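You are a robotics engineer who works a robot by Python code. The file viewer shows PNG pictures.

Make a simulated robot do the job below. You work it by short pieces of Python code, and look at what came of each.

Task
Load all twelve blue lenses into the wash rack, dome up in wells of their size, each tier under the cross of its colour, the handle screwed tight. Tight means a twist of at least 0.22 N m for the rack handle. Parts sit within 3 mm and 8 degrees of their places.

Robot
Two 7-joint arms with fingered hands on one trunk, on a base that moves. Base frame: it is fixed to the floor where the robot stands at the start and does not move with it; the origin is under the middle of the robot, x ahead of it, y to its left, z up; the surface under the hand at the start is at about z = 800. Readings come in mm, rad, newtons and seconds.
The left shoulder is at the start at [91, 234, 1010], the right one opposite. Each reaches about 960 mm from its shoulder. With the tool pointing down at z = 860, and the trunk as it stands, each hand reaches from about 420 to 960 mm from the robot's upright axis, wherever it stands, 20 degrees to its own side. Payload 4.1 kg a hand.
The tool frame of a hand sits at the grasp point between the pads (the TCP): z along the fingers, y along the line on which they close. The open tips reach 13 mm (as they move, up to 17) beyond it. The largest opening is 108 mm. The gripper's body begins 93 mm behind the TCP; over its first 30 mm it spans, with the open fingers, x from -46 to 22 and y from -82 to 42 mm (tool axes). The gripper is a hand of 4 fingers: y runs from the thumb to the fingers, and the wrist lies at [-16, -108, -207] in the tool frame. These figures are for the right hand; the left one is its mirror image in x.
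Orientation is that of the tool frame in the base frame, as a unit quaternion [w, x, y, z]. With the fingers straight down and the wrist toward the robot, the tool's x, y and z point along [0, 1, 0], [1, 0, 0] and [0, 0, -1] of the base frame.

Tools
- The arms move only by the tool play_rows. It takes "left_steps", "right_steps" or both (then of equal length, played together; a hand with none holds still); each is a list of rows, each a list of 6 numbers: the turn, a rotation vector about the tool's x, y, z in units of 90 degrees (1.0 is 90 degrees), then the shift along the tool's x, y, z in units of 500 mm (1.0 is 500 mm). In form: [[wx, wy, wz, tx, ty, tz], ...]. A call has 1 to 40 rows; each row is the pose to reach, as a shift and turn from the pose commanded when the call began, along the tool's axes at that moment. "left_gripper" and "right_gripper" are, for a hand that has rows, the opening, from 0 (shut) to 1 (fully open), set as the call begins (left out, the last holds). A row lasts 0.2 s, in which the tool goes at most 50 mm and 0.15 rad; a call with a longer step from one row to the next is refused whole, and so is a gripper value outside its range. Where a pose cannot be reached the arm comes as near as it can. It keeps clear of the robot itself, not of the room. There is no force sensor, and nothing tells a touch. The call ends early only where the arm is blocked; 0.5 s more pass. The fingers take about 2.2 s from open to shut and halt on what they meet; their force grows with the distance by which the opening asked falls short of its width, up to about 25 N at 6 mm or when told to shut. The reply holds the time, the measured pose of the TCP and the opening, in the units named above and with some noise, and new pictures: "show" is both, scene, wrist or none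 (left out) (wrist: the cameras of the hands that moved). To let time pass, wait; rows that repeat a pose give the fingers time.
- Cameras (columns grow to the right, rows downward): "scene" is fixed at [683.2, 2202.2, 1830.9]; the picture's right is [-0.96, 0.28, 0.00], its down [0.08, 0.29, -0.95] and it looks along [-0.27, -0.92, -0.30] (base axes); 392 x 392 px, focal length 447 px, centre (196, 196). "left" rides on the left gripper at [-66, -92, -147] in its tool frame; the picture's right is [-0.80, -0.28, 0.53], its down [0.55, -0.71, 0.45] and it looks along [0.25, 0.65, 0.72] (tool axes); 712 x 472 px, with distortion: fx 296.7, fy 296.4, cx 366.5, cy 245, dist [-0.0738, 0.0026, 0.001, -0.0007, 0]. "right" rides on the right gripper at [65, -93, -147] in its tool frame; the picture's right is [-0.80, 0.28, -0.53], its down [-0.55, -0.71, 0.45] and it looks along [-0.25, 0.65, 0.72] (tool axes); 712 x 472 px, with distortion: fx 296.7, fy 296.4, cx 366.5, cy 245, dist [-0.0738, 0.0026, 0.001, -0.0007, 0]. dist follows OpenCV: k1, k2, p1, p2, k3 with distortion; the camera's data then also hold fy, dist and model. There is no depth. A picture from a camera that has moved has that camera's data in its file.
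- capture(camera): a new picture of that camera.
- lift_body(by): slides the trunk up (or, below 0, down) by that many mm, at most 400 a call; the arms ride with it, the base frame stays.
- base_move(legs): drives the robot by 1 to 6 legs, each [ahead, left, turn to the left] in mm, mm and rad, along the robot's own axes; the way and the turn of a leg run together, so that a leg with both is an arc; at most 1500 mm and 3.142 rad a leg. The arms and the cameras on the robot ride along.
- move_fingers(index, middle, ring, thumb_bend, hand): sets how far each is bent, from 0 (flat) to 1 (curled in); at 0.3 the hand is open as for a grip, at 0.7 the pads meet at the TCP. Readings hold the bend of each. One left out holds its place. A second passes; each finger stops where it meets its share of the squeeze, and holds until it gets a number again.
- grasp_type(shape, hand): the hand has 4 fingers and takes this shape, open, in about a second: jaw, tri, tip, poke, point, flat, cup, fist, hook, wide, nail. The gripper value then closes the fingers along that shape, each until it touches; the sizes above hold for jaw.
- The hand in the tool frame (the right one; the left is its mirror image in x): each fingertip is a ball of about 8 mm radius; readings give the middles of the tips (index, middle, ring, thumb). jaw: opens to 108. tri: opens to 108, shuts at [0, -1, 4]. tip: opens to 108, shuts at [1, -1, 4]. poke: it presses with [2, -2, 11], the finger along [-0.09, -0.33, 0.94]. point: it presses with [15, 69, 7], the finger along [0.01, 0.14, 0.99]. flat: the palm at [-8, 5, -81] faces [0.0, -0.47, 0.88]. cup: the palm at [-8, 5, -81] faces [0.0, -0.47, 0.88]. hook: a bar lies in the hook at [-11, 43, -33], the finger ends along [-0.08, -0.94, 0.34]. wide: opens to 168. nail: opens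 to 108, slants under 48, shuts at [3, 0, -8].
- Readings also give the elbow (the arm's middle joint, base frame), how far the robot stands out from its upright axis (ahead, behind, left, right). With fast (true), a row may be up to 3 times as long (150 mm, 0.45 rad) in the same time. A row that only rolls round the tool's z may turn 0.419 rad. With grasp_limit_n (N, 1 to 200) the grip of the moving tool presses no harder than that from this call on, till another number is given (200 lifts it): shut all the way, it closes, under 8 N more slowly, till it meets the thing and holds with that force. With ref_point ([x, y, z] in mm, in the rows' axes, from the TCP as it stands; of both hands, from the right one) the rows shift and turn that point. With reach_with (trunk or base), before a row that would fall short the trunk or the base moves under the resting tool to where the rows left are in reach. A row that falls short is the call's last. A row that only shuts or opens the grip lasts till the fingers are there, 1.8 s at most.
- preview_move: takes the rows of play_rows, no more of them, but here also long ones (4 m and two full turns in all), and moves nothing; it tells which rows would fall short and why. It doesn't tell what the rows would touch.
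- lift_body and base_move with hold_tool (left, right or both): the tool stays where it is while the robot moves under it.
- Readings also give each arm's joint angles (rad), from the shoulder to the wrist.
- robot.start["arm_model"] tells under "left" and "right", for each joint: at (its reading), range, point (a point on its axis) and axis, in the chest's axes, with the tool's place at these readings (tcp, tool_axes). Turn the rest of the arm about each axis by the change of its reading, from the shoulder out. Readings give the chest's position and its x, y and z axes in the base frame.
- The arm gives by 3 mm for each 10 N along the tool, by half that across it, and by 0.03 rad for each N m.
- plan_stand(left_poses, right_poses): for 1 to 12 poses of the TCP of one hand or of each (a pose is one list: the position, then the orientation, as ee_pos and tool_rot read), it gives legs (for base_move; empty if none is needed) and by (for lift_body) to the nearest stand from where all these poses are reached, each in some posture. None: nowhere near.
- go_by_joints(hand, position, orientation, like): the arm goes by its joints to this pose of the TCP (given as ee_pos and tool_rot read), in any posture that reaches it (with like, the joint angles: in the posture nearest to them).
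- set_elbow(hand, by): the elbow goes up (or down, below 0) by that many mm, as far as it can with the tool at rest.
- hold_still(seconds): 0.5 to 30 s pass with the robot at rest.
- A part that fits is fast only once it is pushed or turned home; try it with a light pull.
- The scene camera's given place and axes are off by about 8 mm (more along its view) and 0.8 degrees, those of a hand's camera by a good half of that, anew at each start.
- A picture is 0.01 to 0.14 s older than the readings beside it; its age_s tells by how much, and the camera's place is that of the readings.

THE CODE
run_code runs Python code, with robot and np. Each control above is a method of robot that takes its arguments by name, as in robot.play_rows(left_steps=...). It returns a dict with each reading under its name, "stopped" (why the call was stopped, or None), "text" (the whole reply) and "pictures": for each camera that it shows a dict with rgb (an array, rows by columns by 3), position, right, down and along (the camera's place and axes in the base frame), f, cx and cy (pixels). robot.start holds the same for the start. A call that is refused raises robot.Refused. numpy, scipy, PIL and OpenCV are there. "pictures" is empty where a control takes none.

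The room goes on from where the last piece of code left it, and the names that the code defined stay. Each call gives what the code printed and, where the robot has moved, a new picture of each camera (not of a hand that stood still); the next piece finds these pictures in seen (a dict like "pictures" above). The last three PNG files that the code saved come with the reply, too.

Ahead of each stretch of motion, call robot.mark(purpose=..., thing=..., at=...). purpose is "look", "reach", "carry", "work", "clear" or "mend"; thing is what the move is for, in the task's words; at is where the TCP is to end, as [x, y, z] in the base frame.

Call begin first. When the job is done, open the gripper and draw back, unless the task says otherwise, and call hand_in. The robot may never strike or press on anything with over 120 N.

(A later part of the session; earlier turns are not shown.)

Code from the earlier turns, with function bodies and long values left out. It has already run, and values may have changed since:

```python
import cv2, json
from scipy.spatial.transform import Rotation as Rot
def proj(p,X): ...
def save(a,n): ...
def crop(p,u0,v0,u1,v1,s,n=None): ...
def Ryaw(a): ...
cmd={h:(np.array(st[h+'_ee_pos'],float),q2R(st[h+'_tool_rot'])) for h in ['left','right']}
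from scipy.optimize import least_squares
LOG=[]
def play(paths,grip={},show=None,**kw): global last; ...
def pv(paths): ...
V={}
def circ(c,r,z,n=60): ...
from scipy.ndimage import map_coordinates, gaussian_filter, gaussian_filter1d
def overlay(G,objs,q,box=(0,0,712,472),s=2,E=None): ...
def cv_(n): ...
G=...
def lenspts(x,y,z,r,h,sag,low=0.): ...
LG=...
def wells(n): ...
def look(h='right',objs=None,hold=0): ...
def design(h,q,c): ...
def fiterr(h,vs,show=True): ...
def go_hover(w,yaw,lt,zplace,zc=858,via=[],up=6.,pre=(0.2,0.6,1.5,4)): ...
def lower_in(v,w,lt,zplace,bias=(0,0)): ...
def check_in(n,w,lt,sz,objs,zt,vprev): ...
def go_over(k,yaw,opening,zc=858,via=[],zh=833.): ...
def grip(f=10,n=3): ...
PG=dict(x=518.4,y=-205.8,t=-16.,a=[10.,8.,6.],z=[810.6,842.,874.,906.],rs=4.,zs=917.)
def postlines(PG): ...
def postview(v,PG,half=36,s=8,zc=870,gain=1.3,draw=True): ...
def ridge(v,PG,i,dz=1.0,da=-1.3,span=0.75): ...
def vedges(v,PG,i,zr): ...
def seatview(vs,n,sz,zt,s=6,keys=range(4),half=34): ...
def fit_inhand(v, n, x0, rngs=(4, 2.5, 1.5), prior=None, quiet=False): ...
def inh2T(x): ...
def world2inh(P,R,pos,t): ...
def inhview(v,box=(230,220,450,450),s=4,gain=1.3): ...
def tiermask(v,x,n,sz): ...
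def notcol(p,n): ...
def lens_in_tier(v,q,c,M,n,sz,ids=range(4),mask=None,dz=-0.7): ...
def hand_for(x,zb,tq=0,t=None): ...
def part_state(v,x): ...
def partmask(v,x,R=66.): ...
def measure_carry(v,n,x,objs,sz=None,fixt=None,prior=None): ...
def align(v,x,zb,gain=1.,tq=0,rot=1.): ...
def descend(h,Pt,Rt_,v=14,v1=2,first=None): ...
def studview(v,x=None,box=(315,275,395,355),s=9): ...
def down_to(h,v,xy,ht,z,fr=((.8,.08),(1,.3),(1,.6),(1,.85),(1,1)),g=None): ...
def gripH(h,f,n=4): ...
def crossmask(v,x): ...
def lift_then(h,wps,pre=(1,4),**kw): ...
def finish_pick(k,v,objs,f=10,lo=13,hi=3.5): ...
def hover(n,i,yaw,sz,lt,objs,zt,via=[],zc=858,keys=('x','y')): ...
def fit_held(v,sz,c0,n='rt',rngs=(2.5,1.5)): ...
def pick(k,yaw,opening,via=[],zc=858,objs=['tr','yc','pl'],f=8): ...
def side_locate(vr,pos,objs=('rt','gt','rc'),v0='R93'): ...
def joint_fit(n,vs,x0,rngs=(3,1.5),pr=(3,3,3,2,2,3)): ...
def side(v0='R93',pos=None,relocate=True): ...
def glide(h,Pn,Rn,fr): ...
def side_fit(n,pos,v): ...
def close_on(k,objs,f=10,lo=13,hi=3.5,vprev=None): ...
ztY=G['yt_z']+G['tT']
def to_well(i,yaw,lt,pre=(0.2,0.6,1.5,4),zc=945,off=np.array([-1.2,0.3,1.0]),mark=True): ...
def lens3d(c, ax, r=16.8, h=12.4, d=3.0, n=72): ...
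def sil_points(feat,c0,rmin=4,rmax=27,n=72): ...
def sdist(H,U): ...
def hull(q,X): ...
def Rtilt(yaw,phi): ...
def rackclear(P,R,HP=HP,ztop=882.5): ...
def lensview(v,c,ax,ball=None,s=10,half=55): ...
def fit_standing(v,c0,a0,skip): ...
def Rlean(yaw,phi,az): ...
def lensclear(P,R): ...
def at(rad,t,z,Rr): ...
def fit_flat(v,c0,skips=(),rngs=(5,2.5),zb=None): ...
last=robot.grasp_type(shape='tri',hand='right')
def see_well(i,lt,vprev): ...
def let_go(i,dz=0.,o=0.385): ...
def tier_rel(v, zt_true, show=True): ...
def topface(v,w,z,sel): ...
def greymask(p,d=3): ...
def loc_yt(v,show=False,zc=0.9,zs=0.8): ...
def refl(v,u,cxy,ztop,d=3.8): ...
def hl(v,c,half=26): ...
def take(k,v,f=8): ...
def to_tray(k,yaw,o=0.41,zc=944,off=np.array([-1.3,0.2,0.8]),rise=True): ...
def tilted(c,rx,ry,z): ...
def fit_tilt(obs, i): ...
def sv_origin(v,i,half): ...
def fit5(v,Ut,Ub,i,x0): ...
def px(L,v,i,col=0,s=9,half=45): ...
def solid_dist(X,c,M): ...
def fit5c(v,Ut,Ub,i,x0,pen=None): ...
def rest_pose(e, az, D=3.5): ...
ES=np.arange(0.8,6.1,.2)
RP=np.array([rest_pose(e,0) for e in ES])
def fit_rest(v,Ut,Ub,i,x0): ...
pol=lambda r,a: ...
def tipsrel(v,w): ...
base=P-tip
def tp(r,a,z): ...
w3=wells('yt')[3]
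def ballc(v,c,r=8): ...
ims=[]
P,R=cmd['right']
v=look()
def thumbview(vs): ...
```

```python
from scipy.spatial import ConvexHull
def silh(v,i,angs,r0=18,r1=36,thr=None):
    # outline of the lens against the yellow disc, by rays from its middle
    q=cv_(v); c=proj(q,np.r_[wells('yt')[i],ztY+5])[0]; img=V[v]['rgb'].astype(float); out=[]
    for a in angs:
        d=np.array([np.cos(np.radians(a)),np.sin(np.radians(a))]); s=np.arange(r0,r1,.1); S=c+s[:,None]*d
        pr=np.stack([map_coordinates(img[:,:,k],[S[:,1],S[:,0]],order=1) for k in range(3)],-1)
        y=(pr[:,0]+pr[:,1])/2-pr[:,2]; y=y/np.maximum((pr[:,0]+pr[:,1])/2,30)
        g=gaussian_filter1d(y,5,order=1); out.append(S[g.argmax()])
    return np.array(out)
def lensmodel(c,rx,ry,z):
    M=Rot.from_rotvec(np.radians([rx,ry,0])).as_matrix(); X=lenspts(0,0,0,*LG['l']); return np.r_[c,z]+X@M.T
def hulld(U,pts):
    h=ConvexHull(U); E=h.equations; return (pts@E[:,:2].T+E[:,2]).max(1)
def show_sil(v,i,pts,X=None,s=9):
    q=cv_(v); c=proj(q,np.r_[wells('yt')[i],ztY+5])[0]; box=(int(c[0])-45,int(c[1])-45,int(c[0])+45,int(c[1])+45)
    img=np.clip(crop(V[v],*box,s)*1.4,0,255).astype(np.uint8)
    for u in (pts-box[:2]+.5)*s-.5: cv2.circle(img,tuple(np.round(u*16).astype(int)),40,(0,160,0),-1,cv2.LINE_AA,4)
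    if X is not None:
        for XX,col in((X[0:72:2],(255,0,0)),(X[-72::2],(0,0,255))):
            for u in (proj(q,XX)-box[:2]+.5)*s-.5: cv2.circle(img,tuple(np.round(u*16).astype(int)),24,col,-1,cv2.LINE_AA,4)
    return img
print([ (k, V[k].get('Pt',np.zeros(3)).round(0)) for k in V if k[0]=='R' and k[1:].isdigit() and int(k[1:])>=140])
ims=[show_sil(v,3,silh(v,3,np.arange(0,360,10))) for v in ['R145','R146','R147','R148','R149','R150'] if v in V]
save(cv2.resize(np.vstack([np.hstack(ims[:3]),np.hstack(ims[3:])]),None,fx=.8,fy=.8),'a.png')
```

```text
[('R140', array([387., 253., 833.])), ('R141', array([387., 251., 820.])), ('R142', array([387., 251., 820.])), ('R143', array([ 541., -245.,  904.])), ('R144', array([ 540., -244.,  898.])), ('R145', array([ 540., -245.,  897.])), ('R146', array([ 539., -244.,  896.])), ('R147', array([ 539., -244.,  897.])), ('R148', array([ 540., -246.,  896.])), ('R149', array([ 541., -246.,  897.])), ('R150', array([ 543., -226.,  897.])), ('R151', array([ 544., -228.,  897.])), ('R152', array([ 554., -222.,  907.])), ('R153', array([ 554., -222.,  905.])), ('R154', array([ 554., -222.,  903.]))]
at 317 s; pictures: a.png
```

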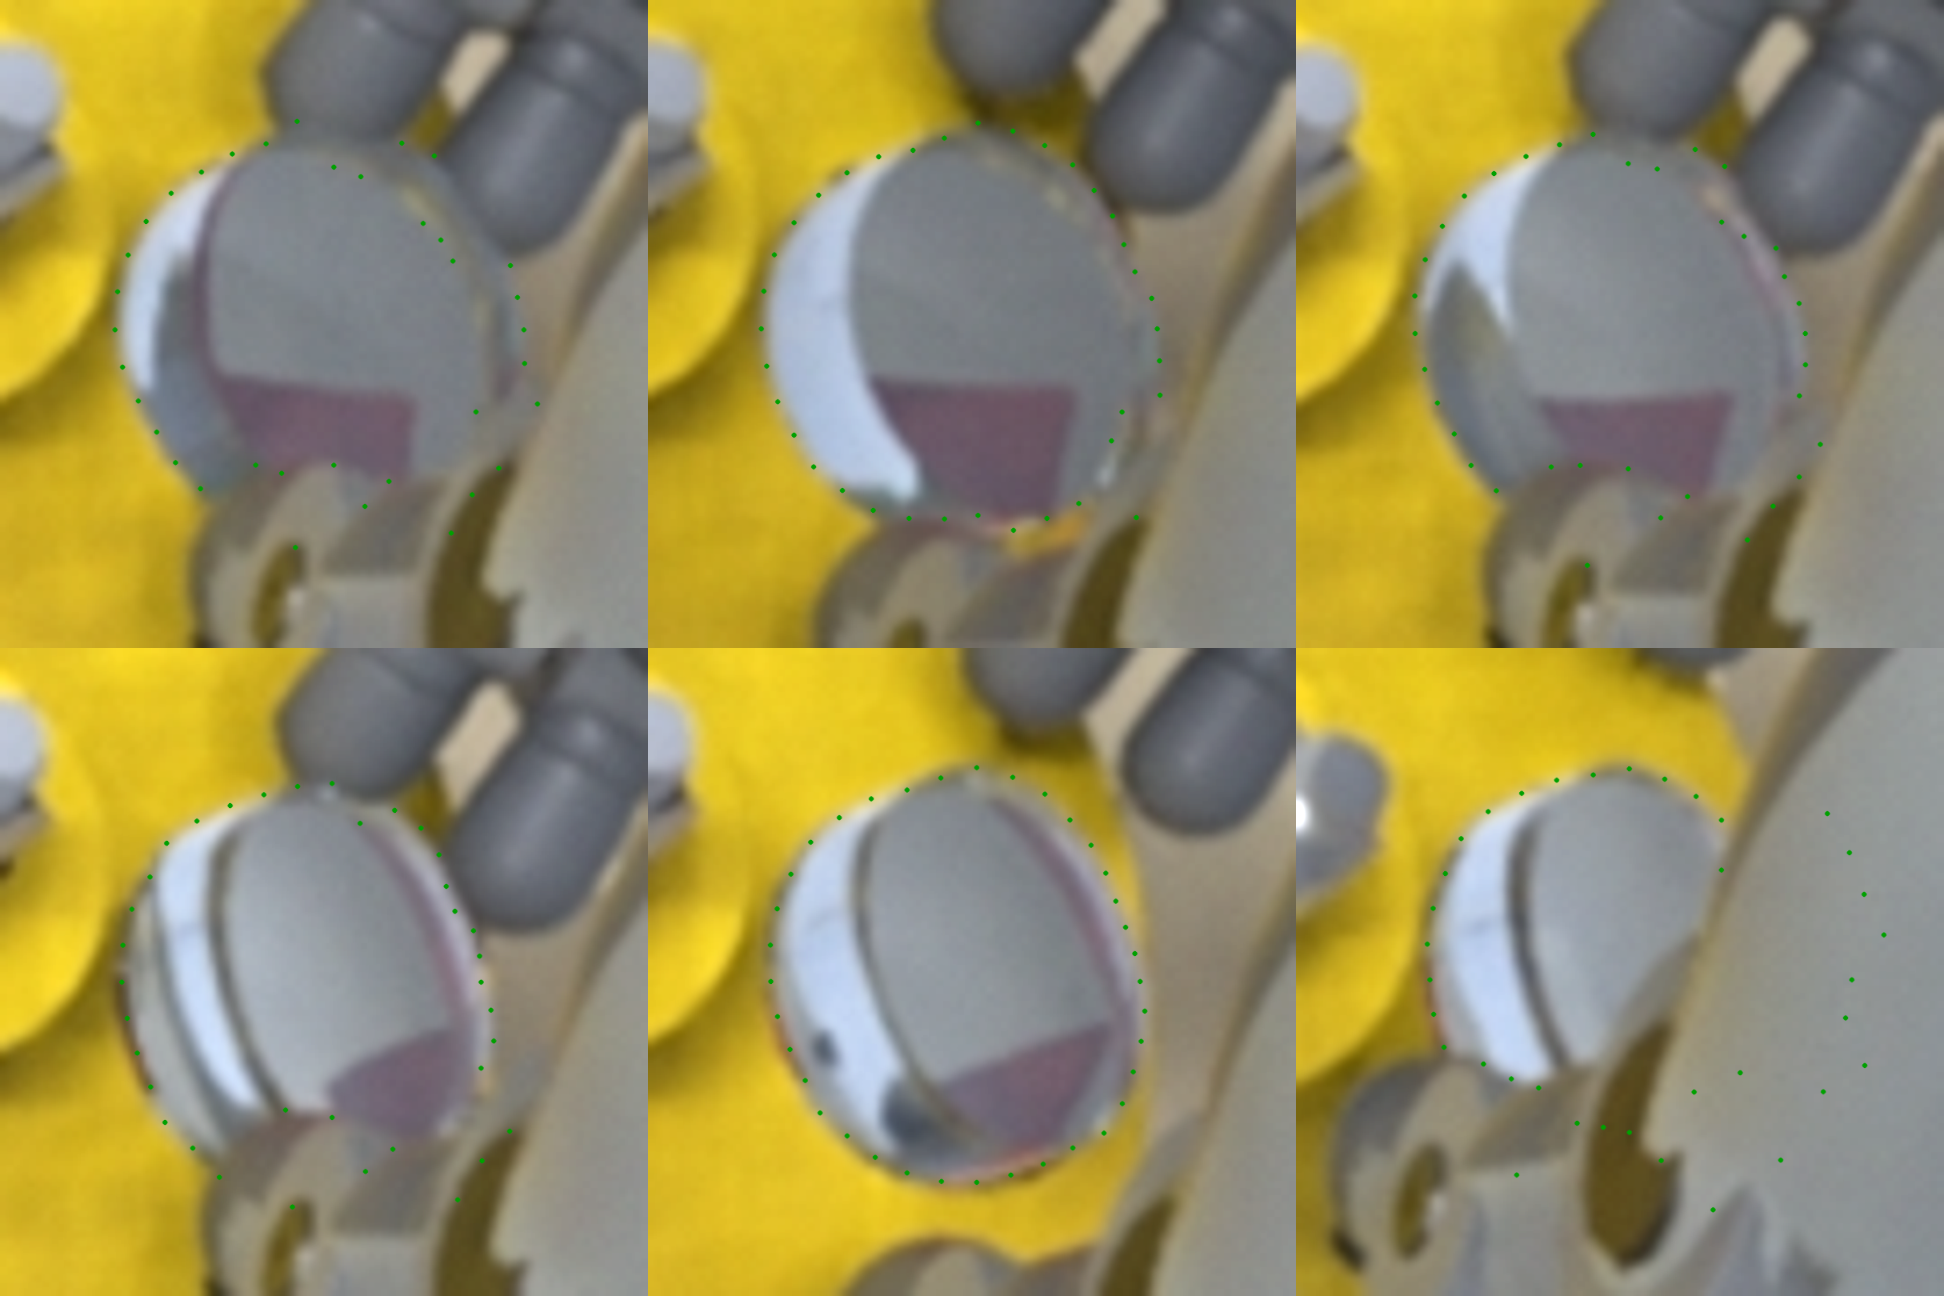

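```python
obs=[]
a149=np.array([a for a in range(0,360,10) if not (60<=a<=100 or 150<=a<=175)])
obs.append(('R149',silh('R149',3,a149)))
obs.append(('R150',silh('R150',3,np.arange(185,315,10))))
obs.append(('R151',silh('R151',3,np.arange(185,315,10))))
# top rim (outer side of the dark line) in R149, from the 9x crop
rim149=px([(275,220),(258,270),(254,320),(262,380),(278,440),(300,490),(330,540),(375,590)],'R149',3)
def fitfree(obs,rim,x0,wz=0,zfix=None):
    def f(x):
        X=lensmodel(w3+x[:2],x[2],x[3],ztY+x[4]); r=[hulld(proj(cv_(v),X),U) for v,U in obs]
        for v,U in rim: r.append(sdist(proj(cv_(v),X[:72]).reshape(-1,1,2),U)*.5)
        if zfix is not None: r.append([(x[4]-zfix)*10])
        return np.concatenate(r)
    s=least_squares(f,x0,loss='soft_l1',f_scale=.4,diff_step=1e-2,x_scale=[1,1,4,4,1]); x=s.x
    up=Rot.from_rotvec(np.radians([x[2],x[3],0])).apply([0,0,1.]); X=lensmodel(w3+x[:2],x[2],x[3],ztY+x[4]); B=X[-72:]; lo=B[B[:,2].argmin()]; hi=B[B[:,2].argmax()]
    print('e %.1f az %.0f  z %.1f tilt %.1f low side %.0f'%(np.hypot(*x[:2]),np.degrees(np.arctan2(x[1],x[0])),x[4],np.hypot(x[2],x[3]),np.degrees(np.arctan2(up[1],up[0]))),'low r %.1f z %.1f | high r %.1f z %.1f'%(np.hypot(*(lo[:2]-w3)),lo[2]-ztY,np.hypot(*(hi[:2]-w3)),hi[2]-ztY),'cost %.2f'%s.cost)
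    return x,X
for zf in (None,-4,-3,-2,-1,0,1):
    x,X=fitfree(obs,[('R149',rim149)],[-1,1,8,8,-1.],zfix=zf)
x,X=fitfree(obs,[('R149',rim149)],[-1,1,8,8,-1.])
x_,X_=fitfree(obs,[],[-1,1,8,8,-1.])
save(np.vstack([np.hstack([show_sil(v,3,U,XX) for v,U in obs[:2]]) for XX in (X,X_)]),'a.png')
```

```text
e 2.6 az 115  z 1.0 tilt 11.4 low side -51 low r 14.0 z -2.3 | high r 19.0 z 4.3 cost 5.36
e 2.5 az 27  z -4.0 tilt 9.0 low side -71 low r 16.5 z -6.6 | high r 17.1 z -1.4 cost 7.30
e 2.1 az 41  z -3.0 tilt 9.4 low side -67 low r 16.1 z -5.7 | high r 17.3 z -0.3 cost 6.62
e 1.8 az 61  z -2.0 tilt 9.8 low side -62 low r 15.7 z -4.8 | high r 17.6 z 0.9 cost 6.07
e 1.8 az 83  z -1.0 tilt 10.2 low side -58 low r 15.1 z -4.0 | high r 18.1 z 2.0 cost 5.67
e 2.1 az 102  z 0.0 tilt 10.8 low side -54 low r 14.6 z -3.1 | high r 18.5 z 3.1 cost 5.44
e 2.6 az 115  z 1.0 tilt 11.4 low side -51 low r 14.0 z -2.3 | high r 19.0 z 4.3 cost 5.36
e 2.6 az 115  z 1.0 tilt 11.4 low side -51 low r 14.0 z -2.3 | high r 19.0 z 4.3 cost 5.36
e 1.9 az 91  z -0.6 tilt 9.6 low side -62 low r 14.9 z -3.4 | high r 18.3 z 2.2 cost 3.16
at 317 s; pictures: a.png
```

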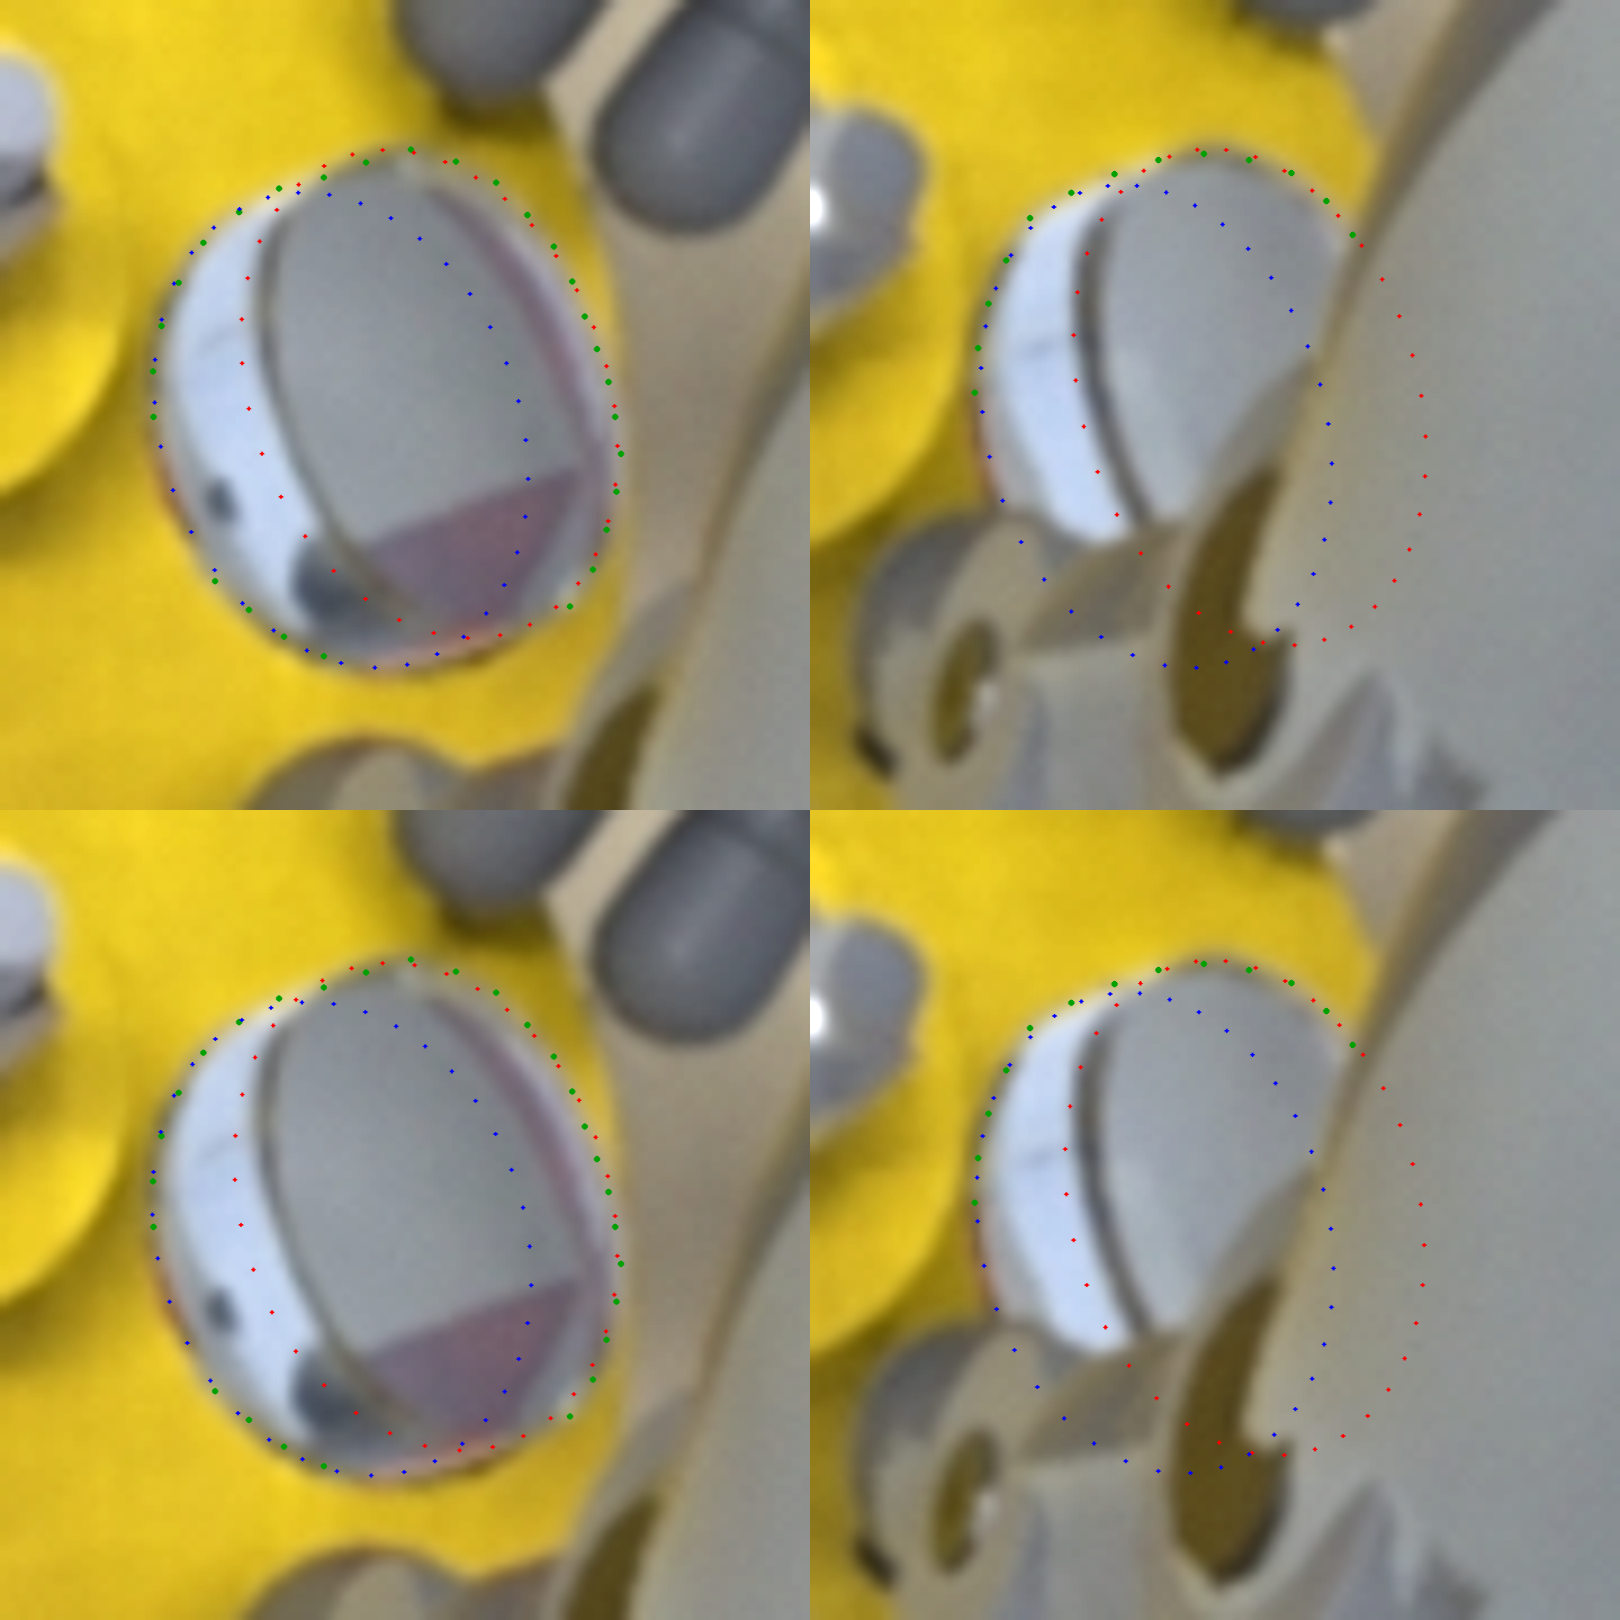

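```python
print(ES,RP)
def restX(e,az,w=w3):
    th=np.interp(e,ES,RP[:,0]); z0=np.interp(e,ES,RP[:,1]); u=np.array([np.cos(np.radians(az)),np.sin(np.radians(az))])
    return lensmodel(w+e*u,th*u[1],-th*u[0],ztY+z0)
ims=[]
for v,angs in (('R149',a149),('R152',np.arange(205,305,6)),('R153',np.arange(205,305,6)),('R154',np.arange(205,305,6))):
    U=silh(v,3,angs); sc=[]
    for e in np.arange(0.8,4.1,.2):
        for az in range(0,180,5):
            X=restX(e,az); sc.append((np.mean(np.minimum(hulld(proj(cv_(v),X),U)**2,1))**.5,e,az))
    sc.sort(); print(v,np.round(sc[:6],2).tolist()); ims.append(show_sil(v,3,U,restX(*sc[0][1:])))
save(np.vstack([np.hstack(ims[:2]),np.hstack(ims[2:])]),'a.png')
```

```text
[0.8 1.  1.2 1.4 1.6 1.8 2.  2.2 2.4 2.6 2.8 3.  3.2 3.4 3.6 3.8 4.  4.2
 4.4 4.6 4.8 5.  5.2 5.4 5.6 5.8 6. ] [[ 6.50000000e+00 -1.59818601e+00]
 [ 7.30000000e+00 -1.36531458e+00]
 [ 7.90000000e+00 -1.18925813e+00]
 [ 8.40000000e+00 -1.03718757e+00]
 [ 8.80000000e+00 -9.21063704e-01]
 [ 9.20000000e+00 -8.07696966e-01]
 [ 9.50000000e+00 -7.17653391e-01]
 [ 9.80000000e+00 -6.40480414e-01]
 [ 1.01000000e+01 -5.53839002e-01]
 [ 1.07000000e+01 -5.14816350e-01]
 [ 1.15000000e+01 -4.89596030e-01]
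 [ 1.24000000e+01 -4.39650176e-01]
 [ 1.32000000e+01 -3.96372459e-01]
 [ 1.40000000e+01 -3.54226026e-01]
 [ 1.50000000e+01 -2.94200206e-01]
 [ 1.58000000e+01 -2.37372657e-01]
 [ 1.65000000e+01 -2.08128066e-01]
 [ 1.74000000e+01 -1.31509986e-01]
 [ 1.85000000e+01 -3.79754509e-02]
 [ 1.91000000e+01  3.36610136e-16]
 [ 1.98000000e+01  4.96609426e-02]
 [ 2.10000000e+01  1.65097829e-01]
 [ 2.18000000e+01  2.17737249e-01]
 [ 2.25000000e+01  2.80432603e-01]
 [ 2.36000000e+01  4.10604159e-01]
 [ 2.44000000e+01  4.84120700e-01]
 [ 2.53000000e+01  5.66577075e-01]]
R149 [[0.64, 2.0, 60.0], [0.64, 2.0, 65.0], [0.64, 2.0, 85.0], [0.65, 2.0, 90.0], [0.65, 2.0, 55.0], [0.65, 1.8, 85.0]]
R152 [[0.2, 2.0, 95.0], [0.24, 2.0, 100.0], [0.24, 1.8, 90.0], [0.25, 2.0, 90.0], [0.26, 2.2, 100.0], [0.26, 1.8, 95.0]]
R153 [[0.28, 2.4, 85.0], [0.3, 2.4, 90.0], [0.31, 2.2, 80.0], [0.31, 2.6, 90.0], [0.32, 2.6, 95.0], [0.32, 2.4, 80.0]]
R154 [[0.3, 3.2, 80.0], [0.33, 3.4, 80.0], [0.34, 3.4, 85.0], [0.34, 3.0, 75.0], [0.34, 3.0, 80.0], [0.35, 3.2, 75.0]]
at 317 s; pictures: a.png
```

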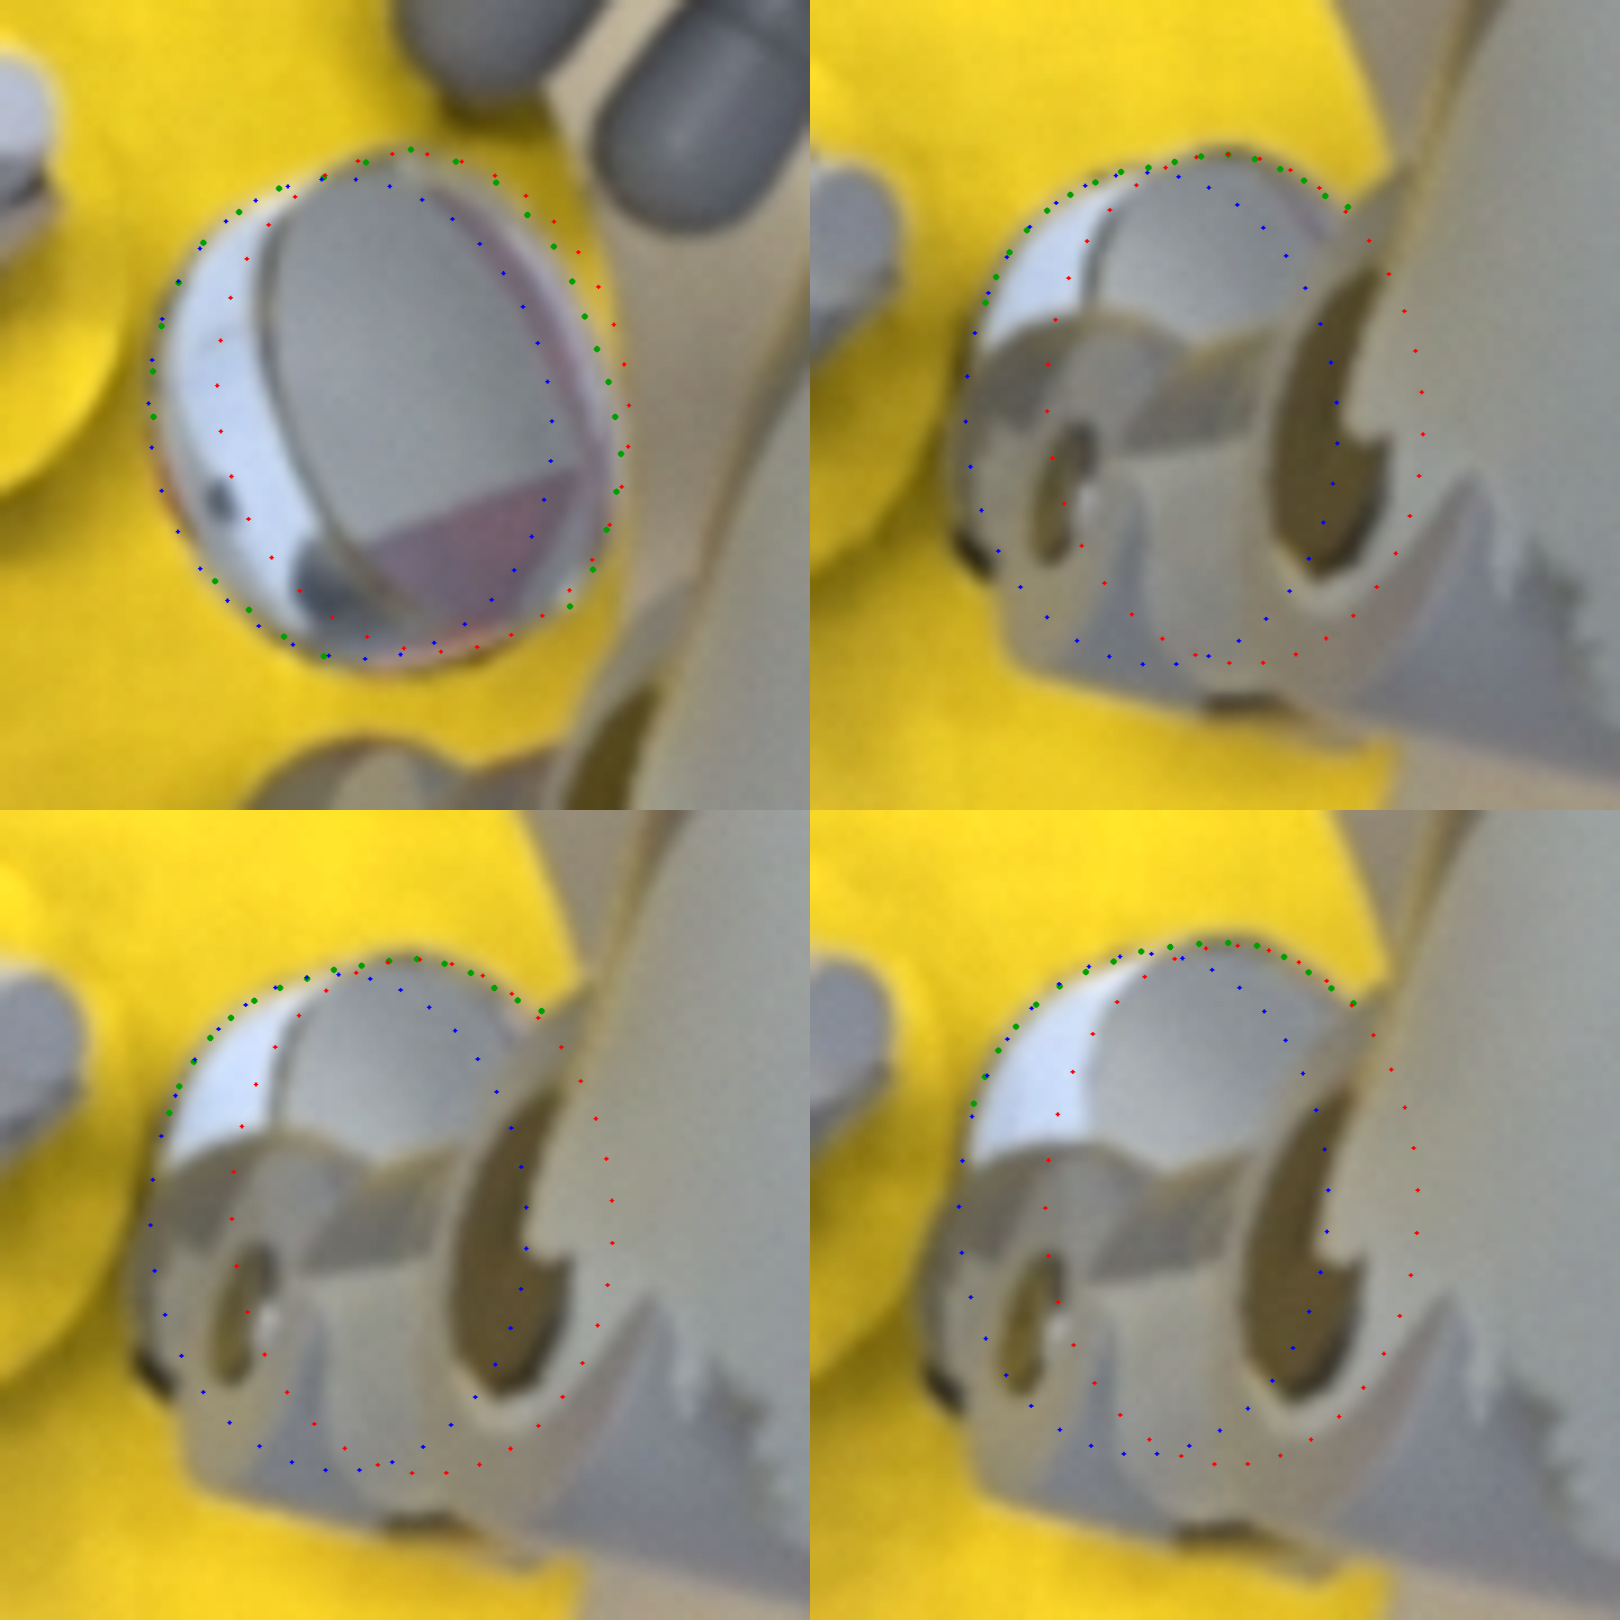

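```python
P,R=cmd['right']; tgt=np.array([532.,-248.,ztY+33])
robot.mark(purpose='mend',thing='blue lens',at=list(np.round(tgt,1)))
p=lift_then('right',[(np.r_[P[:2],ztY+32],R),(tgt,Ryaw(8))],pre=(1,3,6.5),v=12,v0=4,v1=2,acc=5,blend=[4])
print([tuple(a.round(1).tolist()) for a,b in p])
assert pv({'right':p}); play({'right':p})
v=look(); loc_yt(v); tipsrel(v,w3); print(last['right_fingertips'])
U=silh(v,3,np.arange(0,360,10),r0=16,r1=33)
save(np.hstack([show_sil(v,3,U),thumbview([v])]),'a.png'); vh=v
```

```text
[(554.0, -222.3, 903.4), (554.0, -222.3, 905.4), (554.0, -222.3, 908.9), (553.5, -222.9, 913.0), (548.6, -228.6, 914.5), (542.1, -236.2, 914.8), (537.1, -242.1, 915.0), (533.7, -246.0, 915.2), (532.0, -248.0, 915.2)]
9 rows OK
right t 319.3 pos [ 532.  -247.9  916.9] yaw 8.1 err [0.  0.1 1.7] rot(mrad) [-0.  3.  2.] grip 44.8 tri q [ 1.98  1.53 -1.74  2.1  -1.65  1.   -2.24]
{"right joints allow a turn about the tool's z of": [5.76, -0.349]}
R155 true [ 533.5 -248.1  915.4] -cmd [ 1.5 -0.1  0.2] [ 0.4  5.2 -1.4] 95
tips r [24.2 27.6 37.5] az [  20.  -25. -161.] z [29.5 28.9 30.2] to post [52.2 66.9 51.3]
[[9.9, 30.5, 3.6], [-10.2, 30.1, 4.1], [-27.2, -7.5, -59.8], [-2.6, -29.9, 3.2]]
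at 319 s; pictures: scene, right, a.png
```

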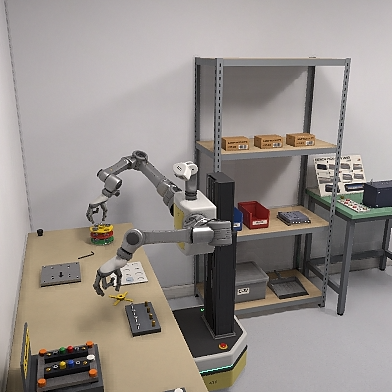

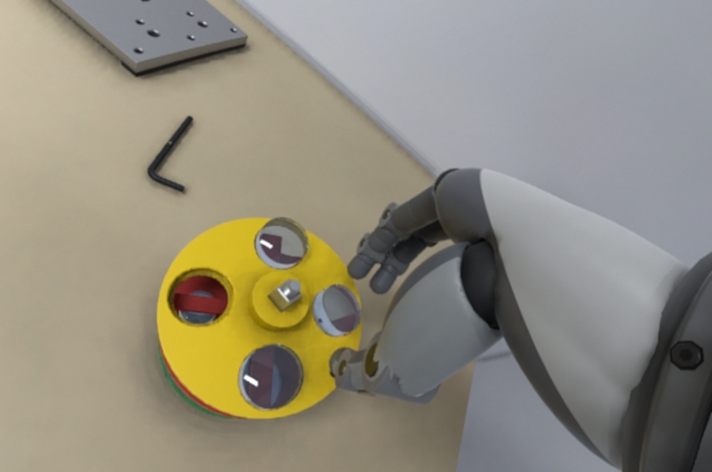

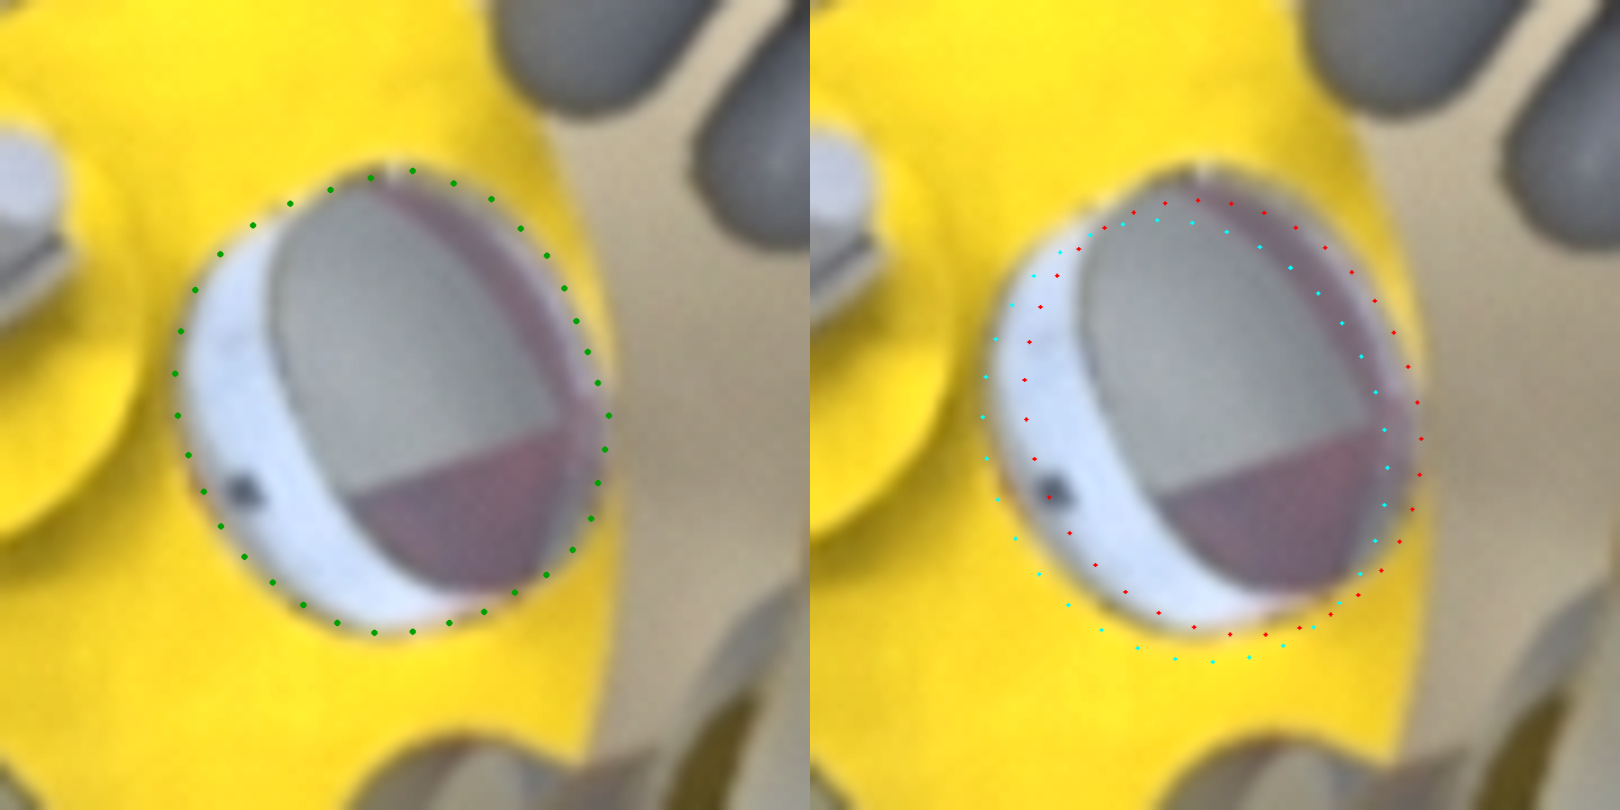

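```python
v=vh
c=proj(cv_(v),np.r_[PG['x'],PG['y'],ztY])[0]; u0=int(np.clip(c[0]-125,0,462)); v0=int(np.clip(c[1]-125,0,222))
save(overlay(G,['yt'],cv_(v),(u0,v0,u0+250,v0+250),7),'b.png')
U=silh(v,3,np.arange(0,360,8),r0=16,r1=33)
rim=px([(280,228),(266,270),(265,320),(276,380),(300,440),(335,495),(375,548),(420,585)],v,3)
for zf in (None,-2,-1,0,1,2,3):
    x,X=fitfree([(v,U)],[(v,rim)],[-1,1,8,8,-1.],zfix=zf)
x,X=fitfree([(v,U)],[(v,rim)],[-1,1,8,8,-1.],zfix=0.001)
save(np.hstack([show_sil(v,3,U,X),seatview([v],'yt','l',ztY,s=9,keys=[2],half=45)]),'a.png')
```

```text
e 2.5 az 99  z 0.8 tilt 12.4 low side -42 low r 14.6 z -2.8 | high r 18.4 z 4.4 cost 3.10
e 2.1 az 53  z -2.0 tilt 10.4 low side -46 low r 16.4 z -5.0 | high r 17.0 z 1.0 cost 4.11
e 2.1 az 71  z -1.0 tilt 11.1 low side -45 low r 15.7 z -4.2 | high r 17.5 z 2.2 cost 3.54
e 2.2 az 88  z 0.0 tilt 11.8 low side -43 low r 15.0 z -3.4 | high r 18.0 z 3.4 cost 3.19
e 2.5 az 101  z 1.0 tilt 12.5 low side -42 low r 14.5 z -2.6 | high r 18.5 z 4.6 cost 3.10
e 3.0 az 111  z 2.0 tilt 13.2 low side -41 low r 13.8 z -1.8 | high r 19.0 z 5.8 cost 3.28
e 3.5 az 118  z 3.0 tilt 13.9 low side -41 low r 13.2 z -1.0 | high r 19.6 z 7.0 cost 3.67
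e 2.2 az 88  z 0.0 tilt 11.8 low side -43 low r 15.0 z -3.4 | high r 18.0 z 3.4 cost 3.19
at 319 s; pictures: b.png, a.png
```

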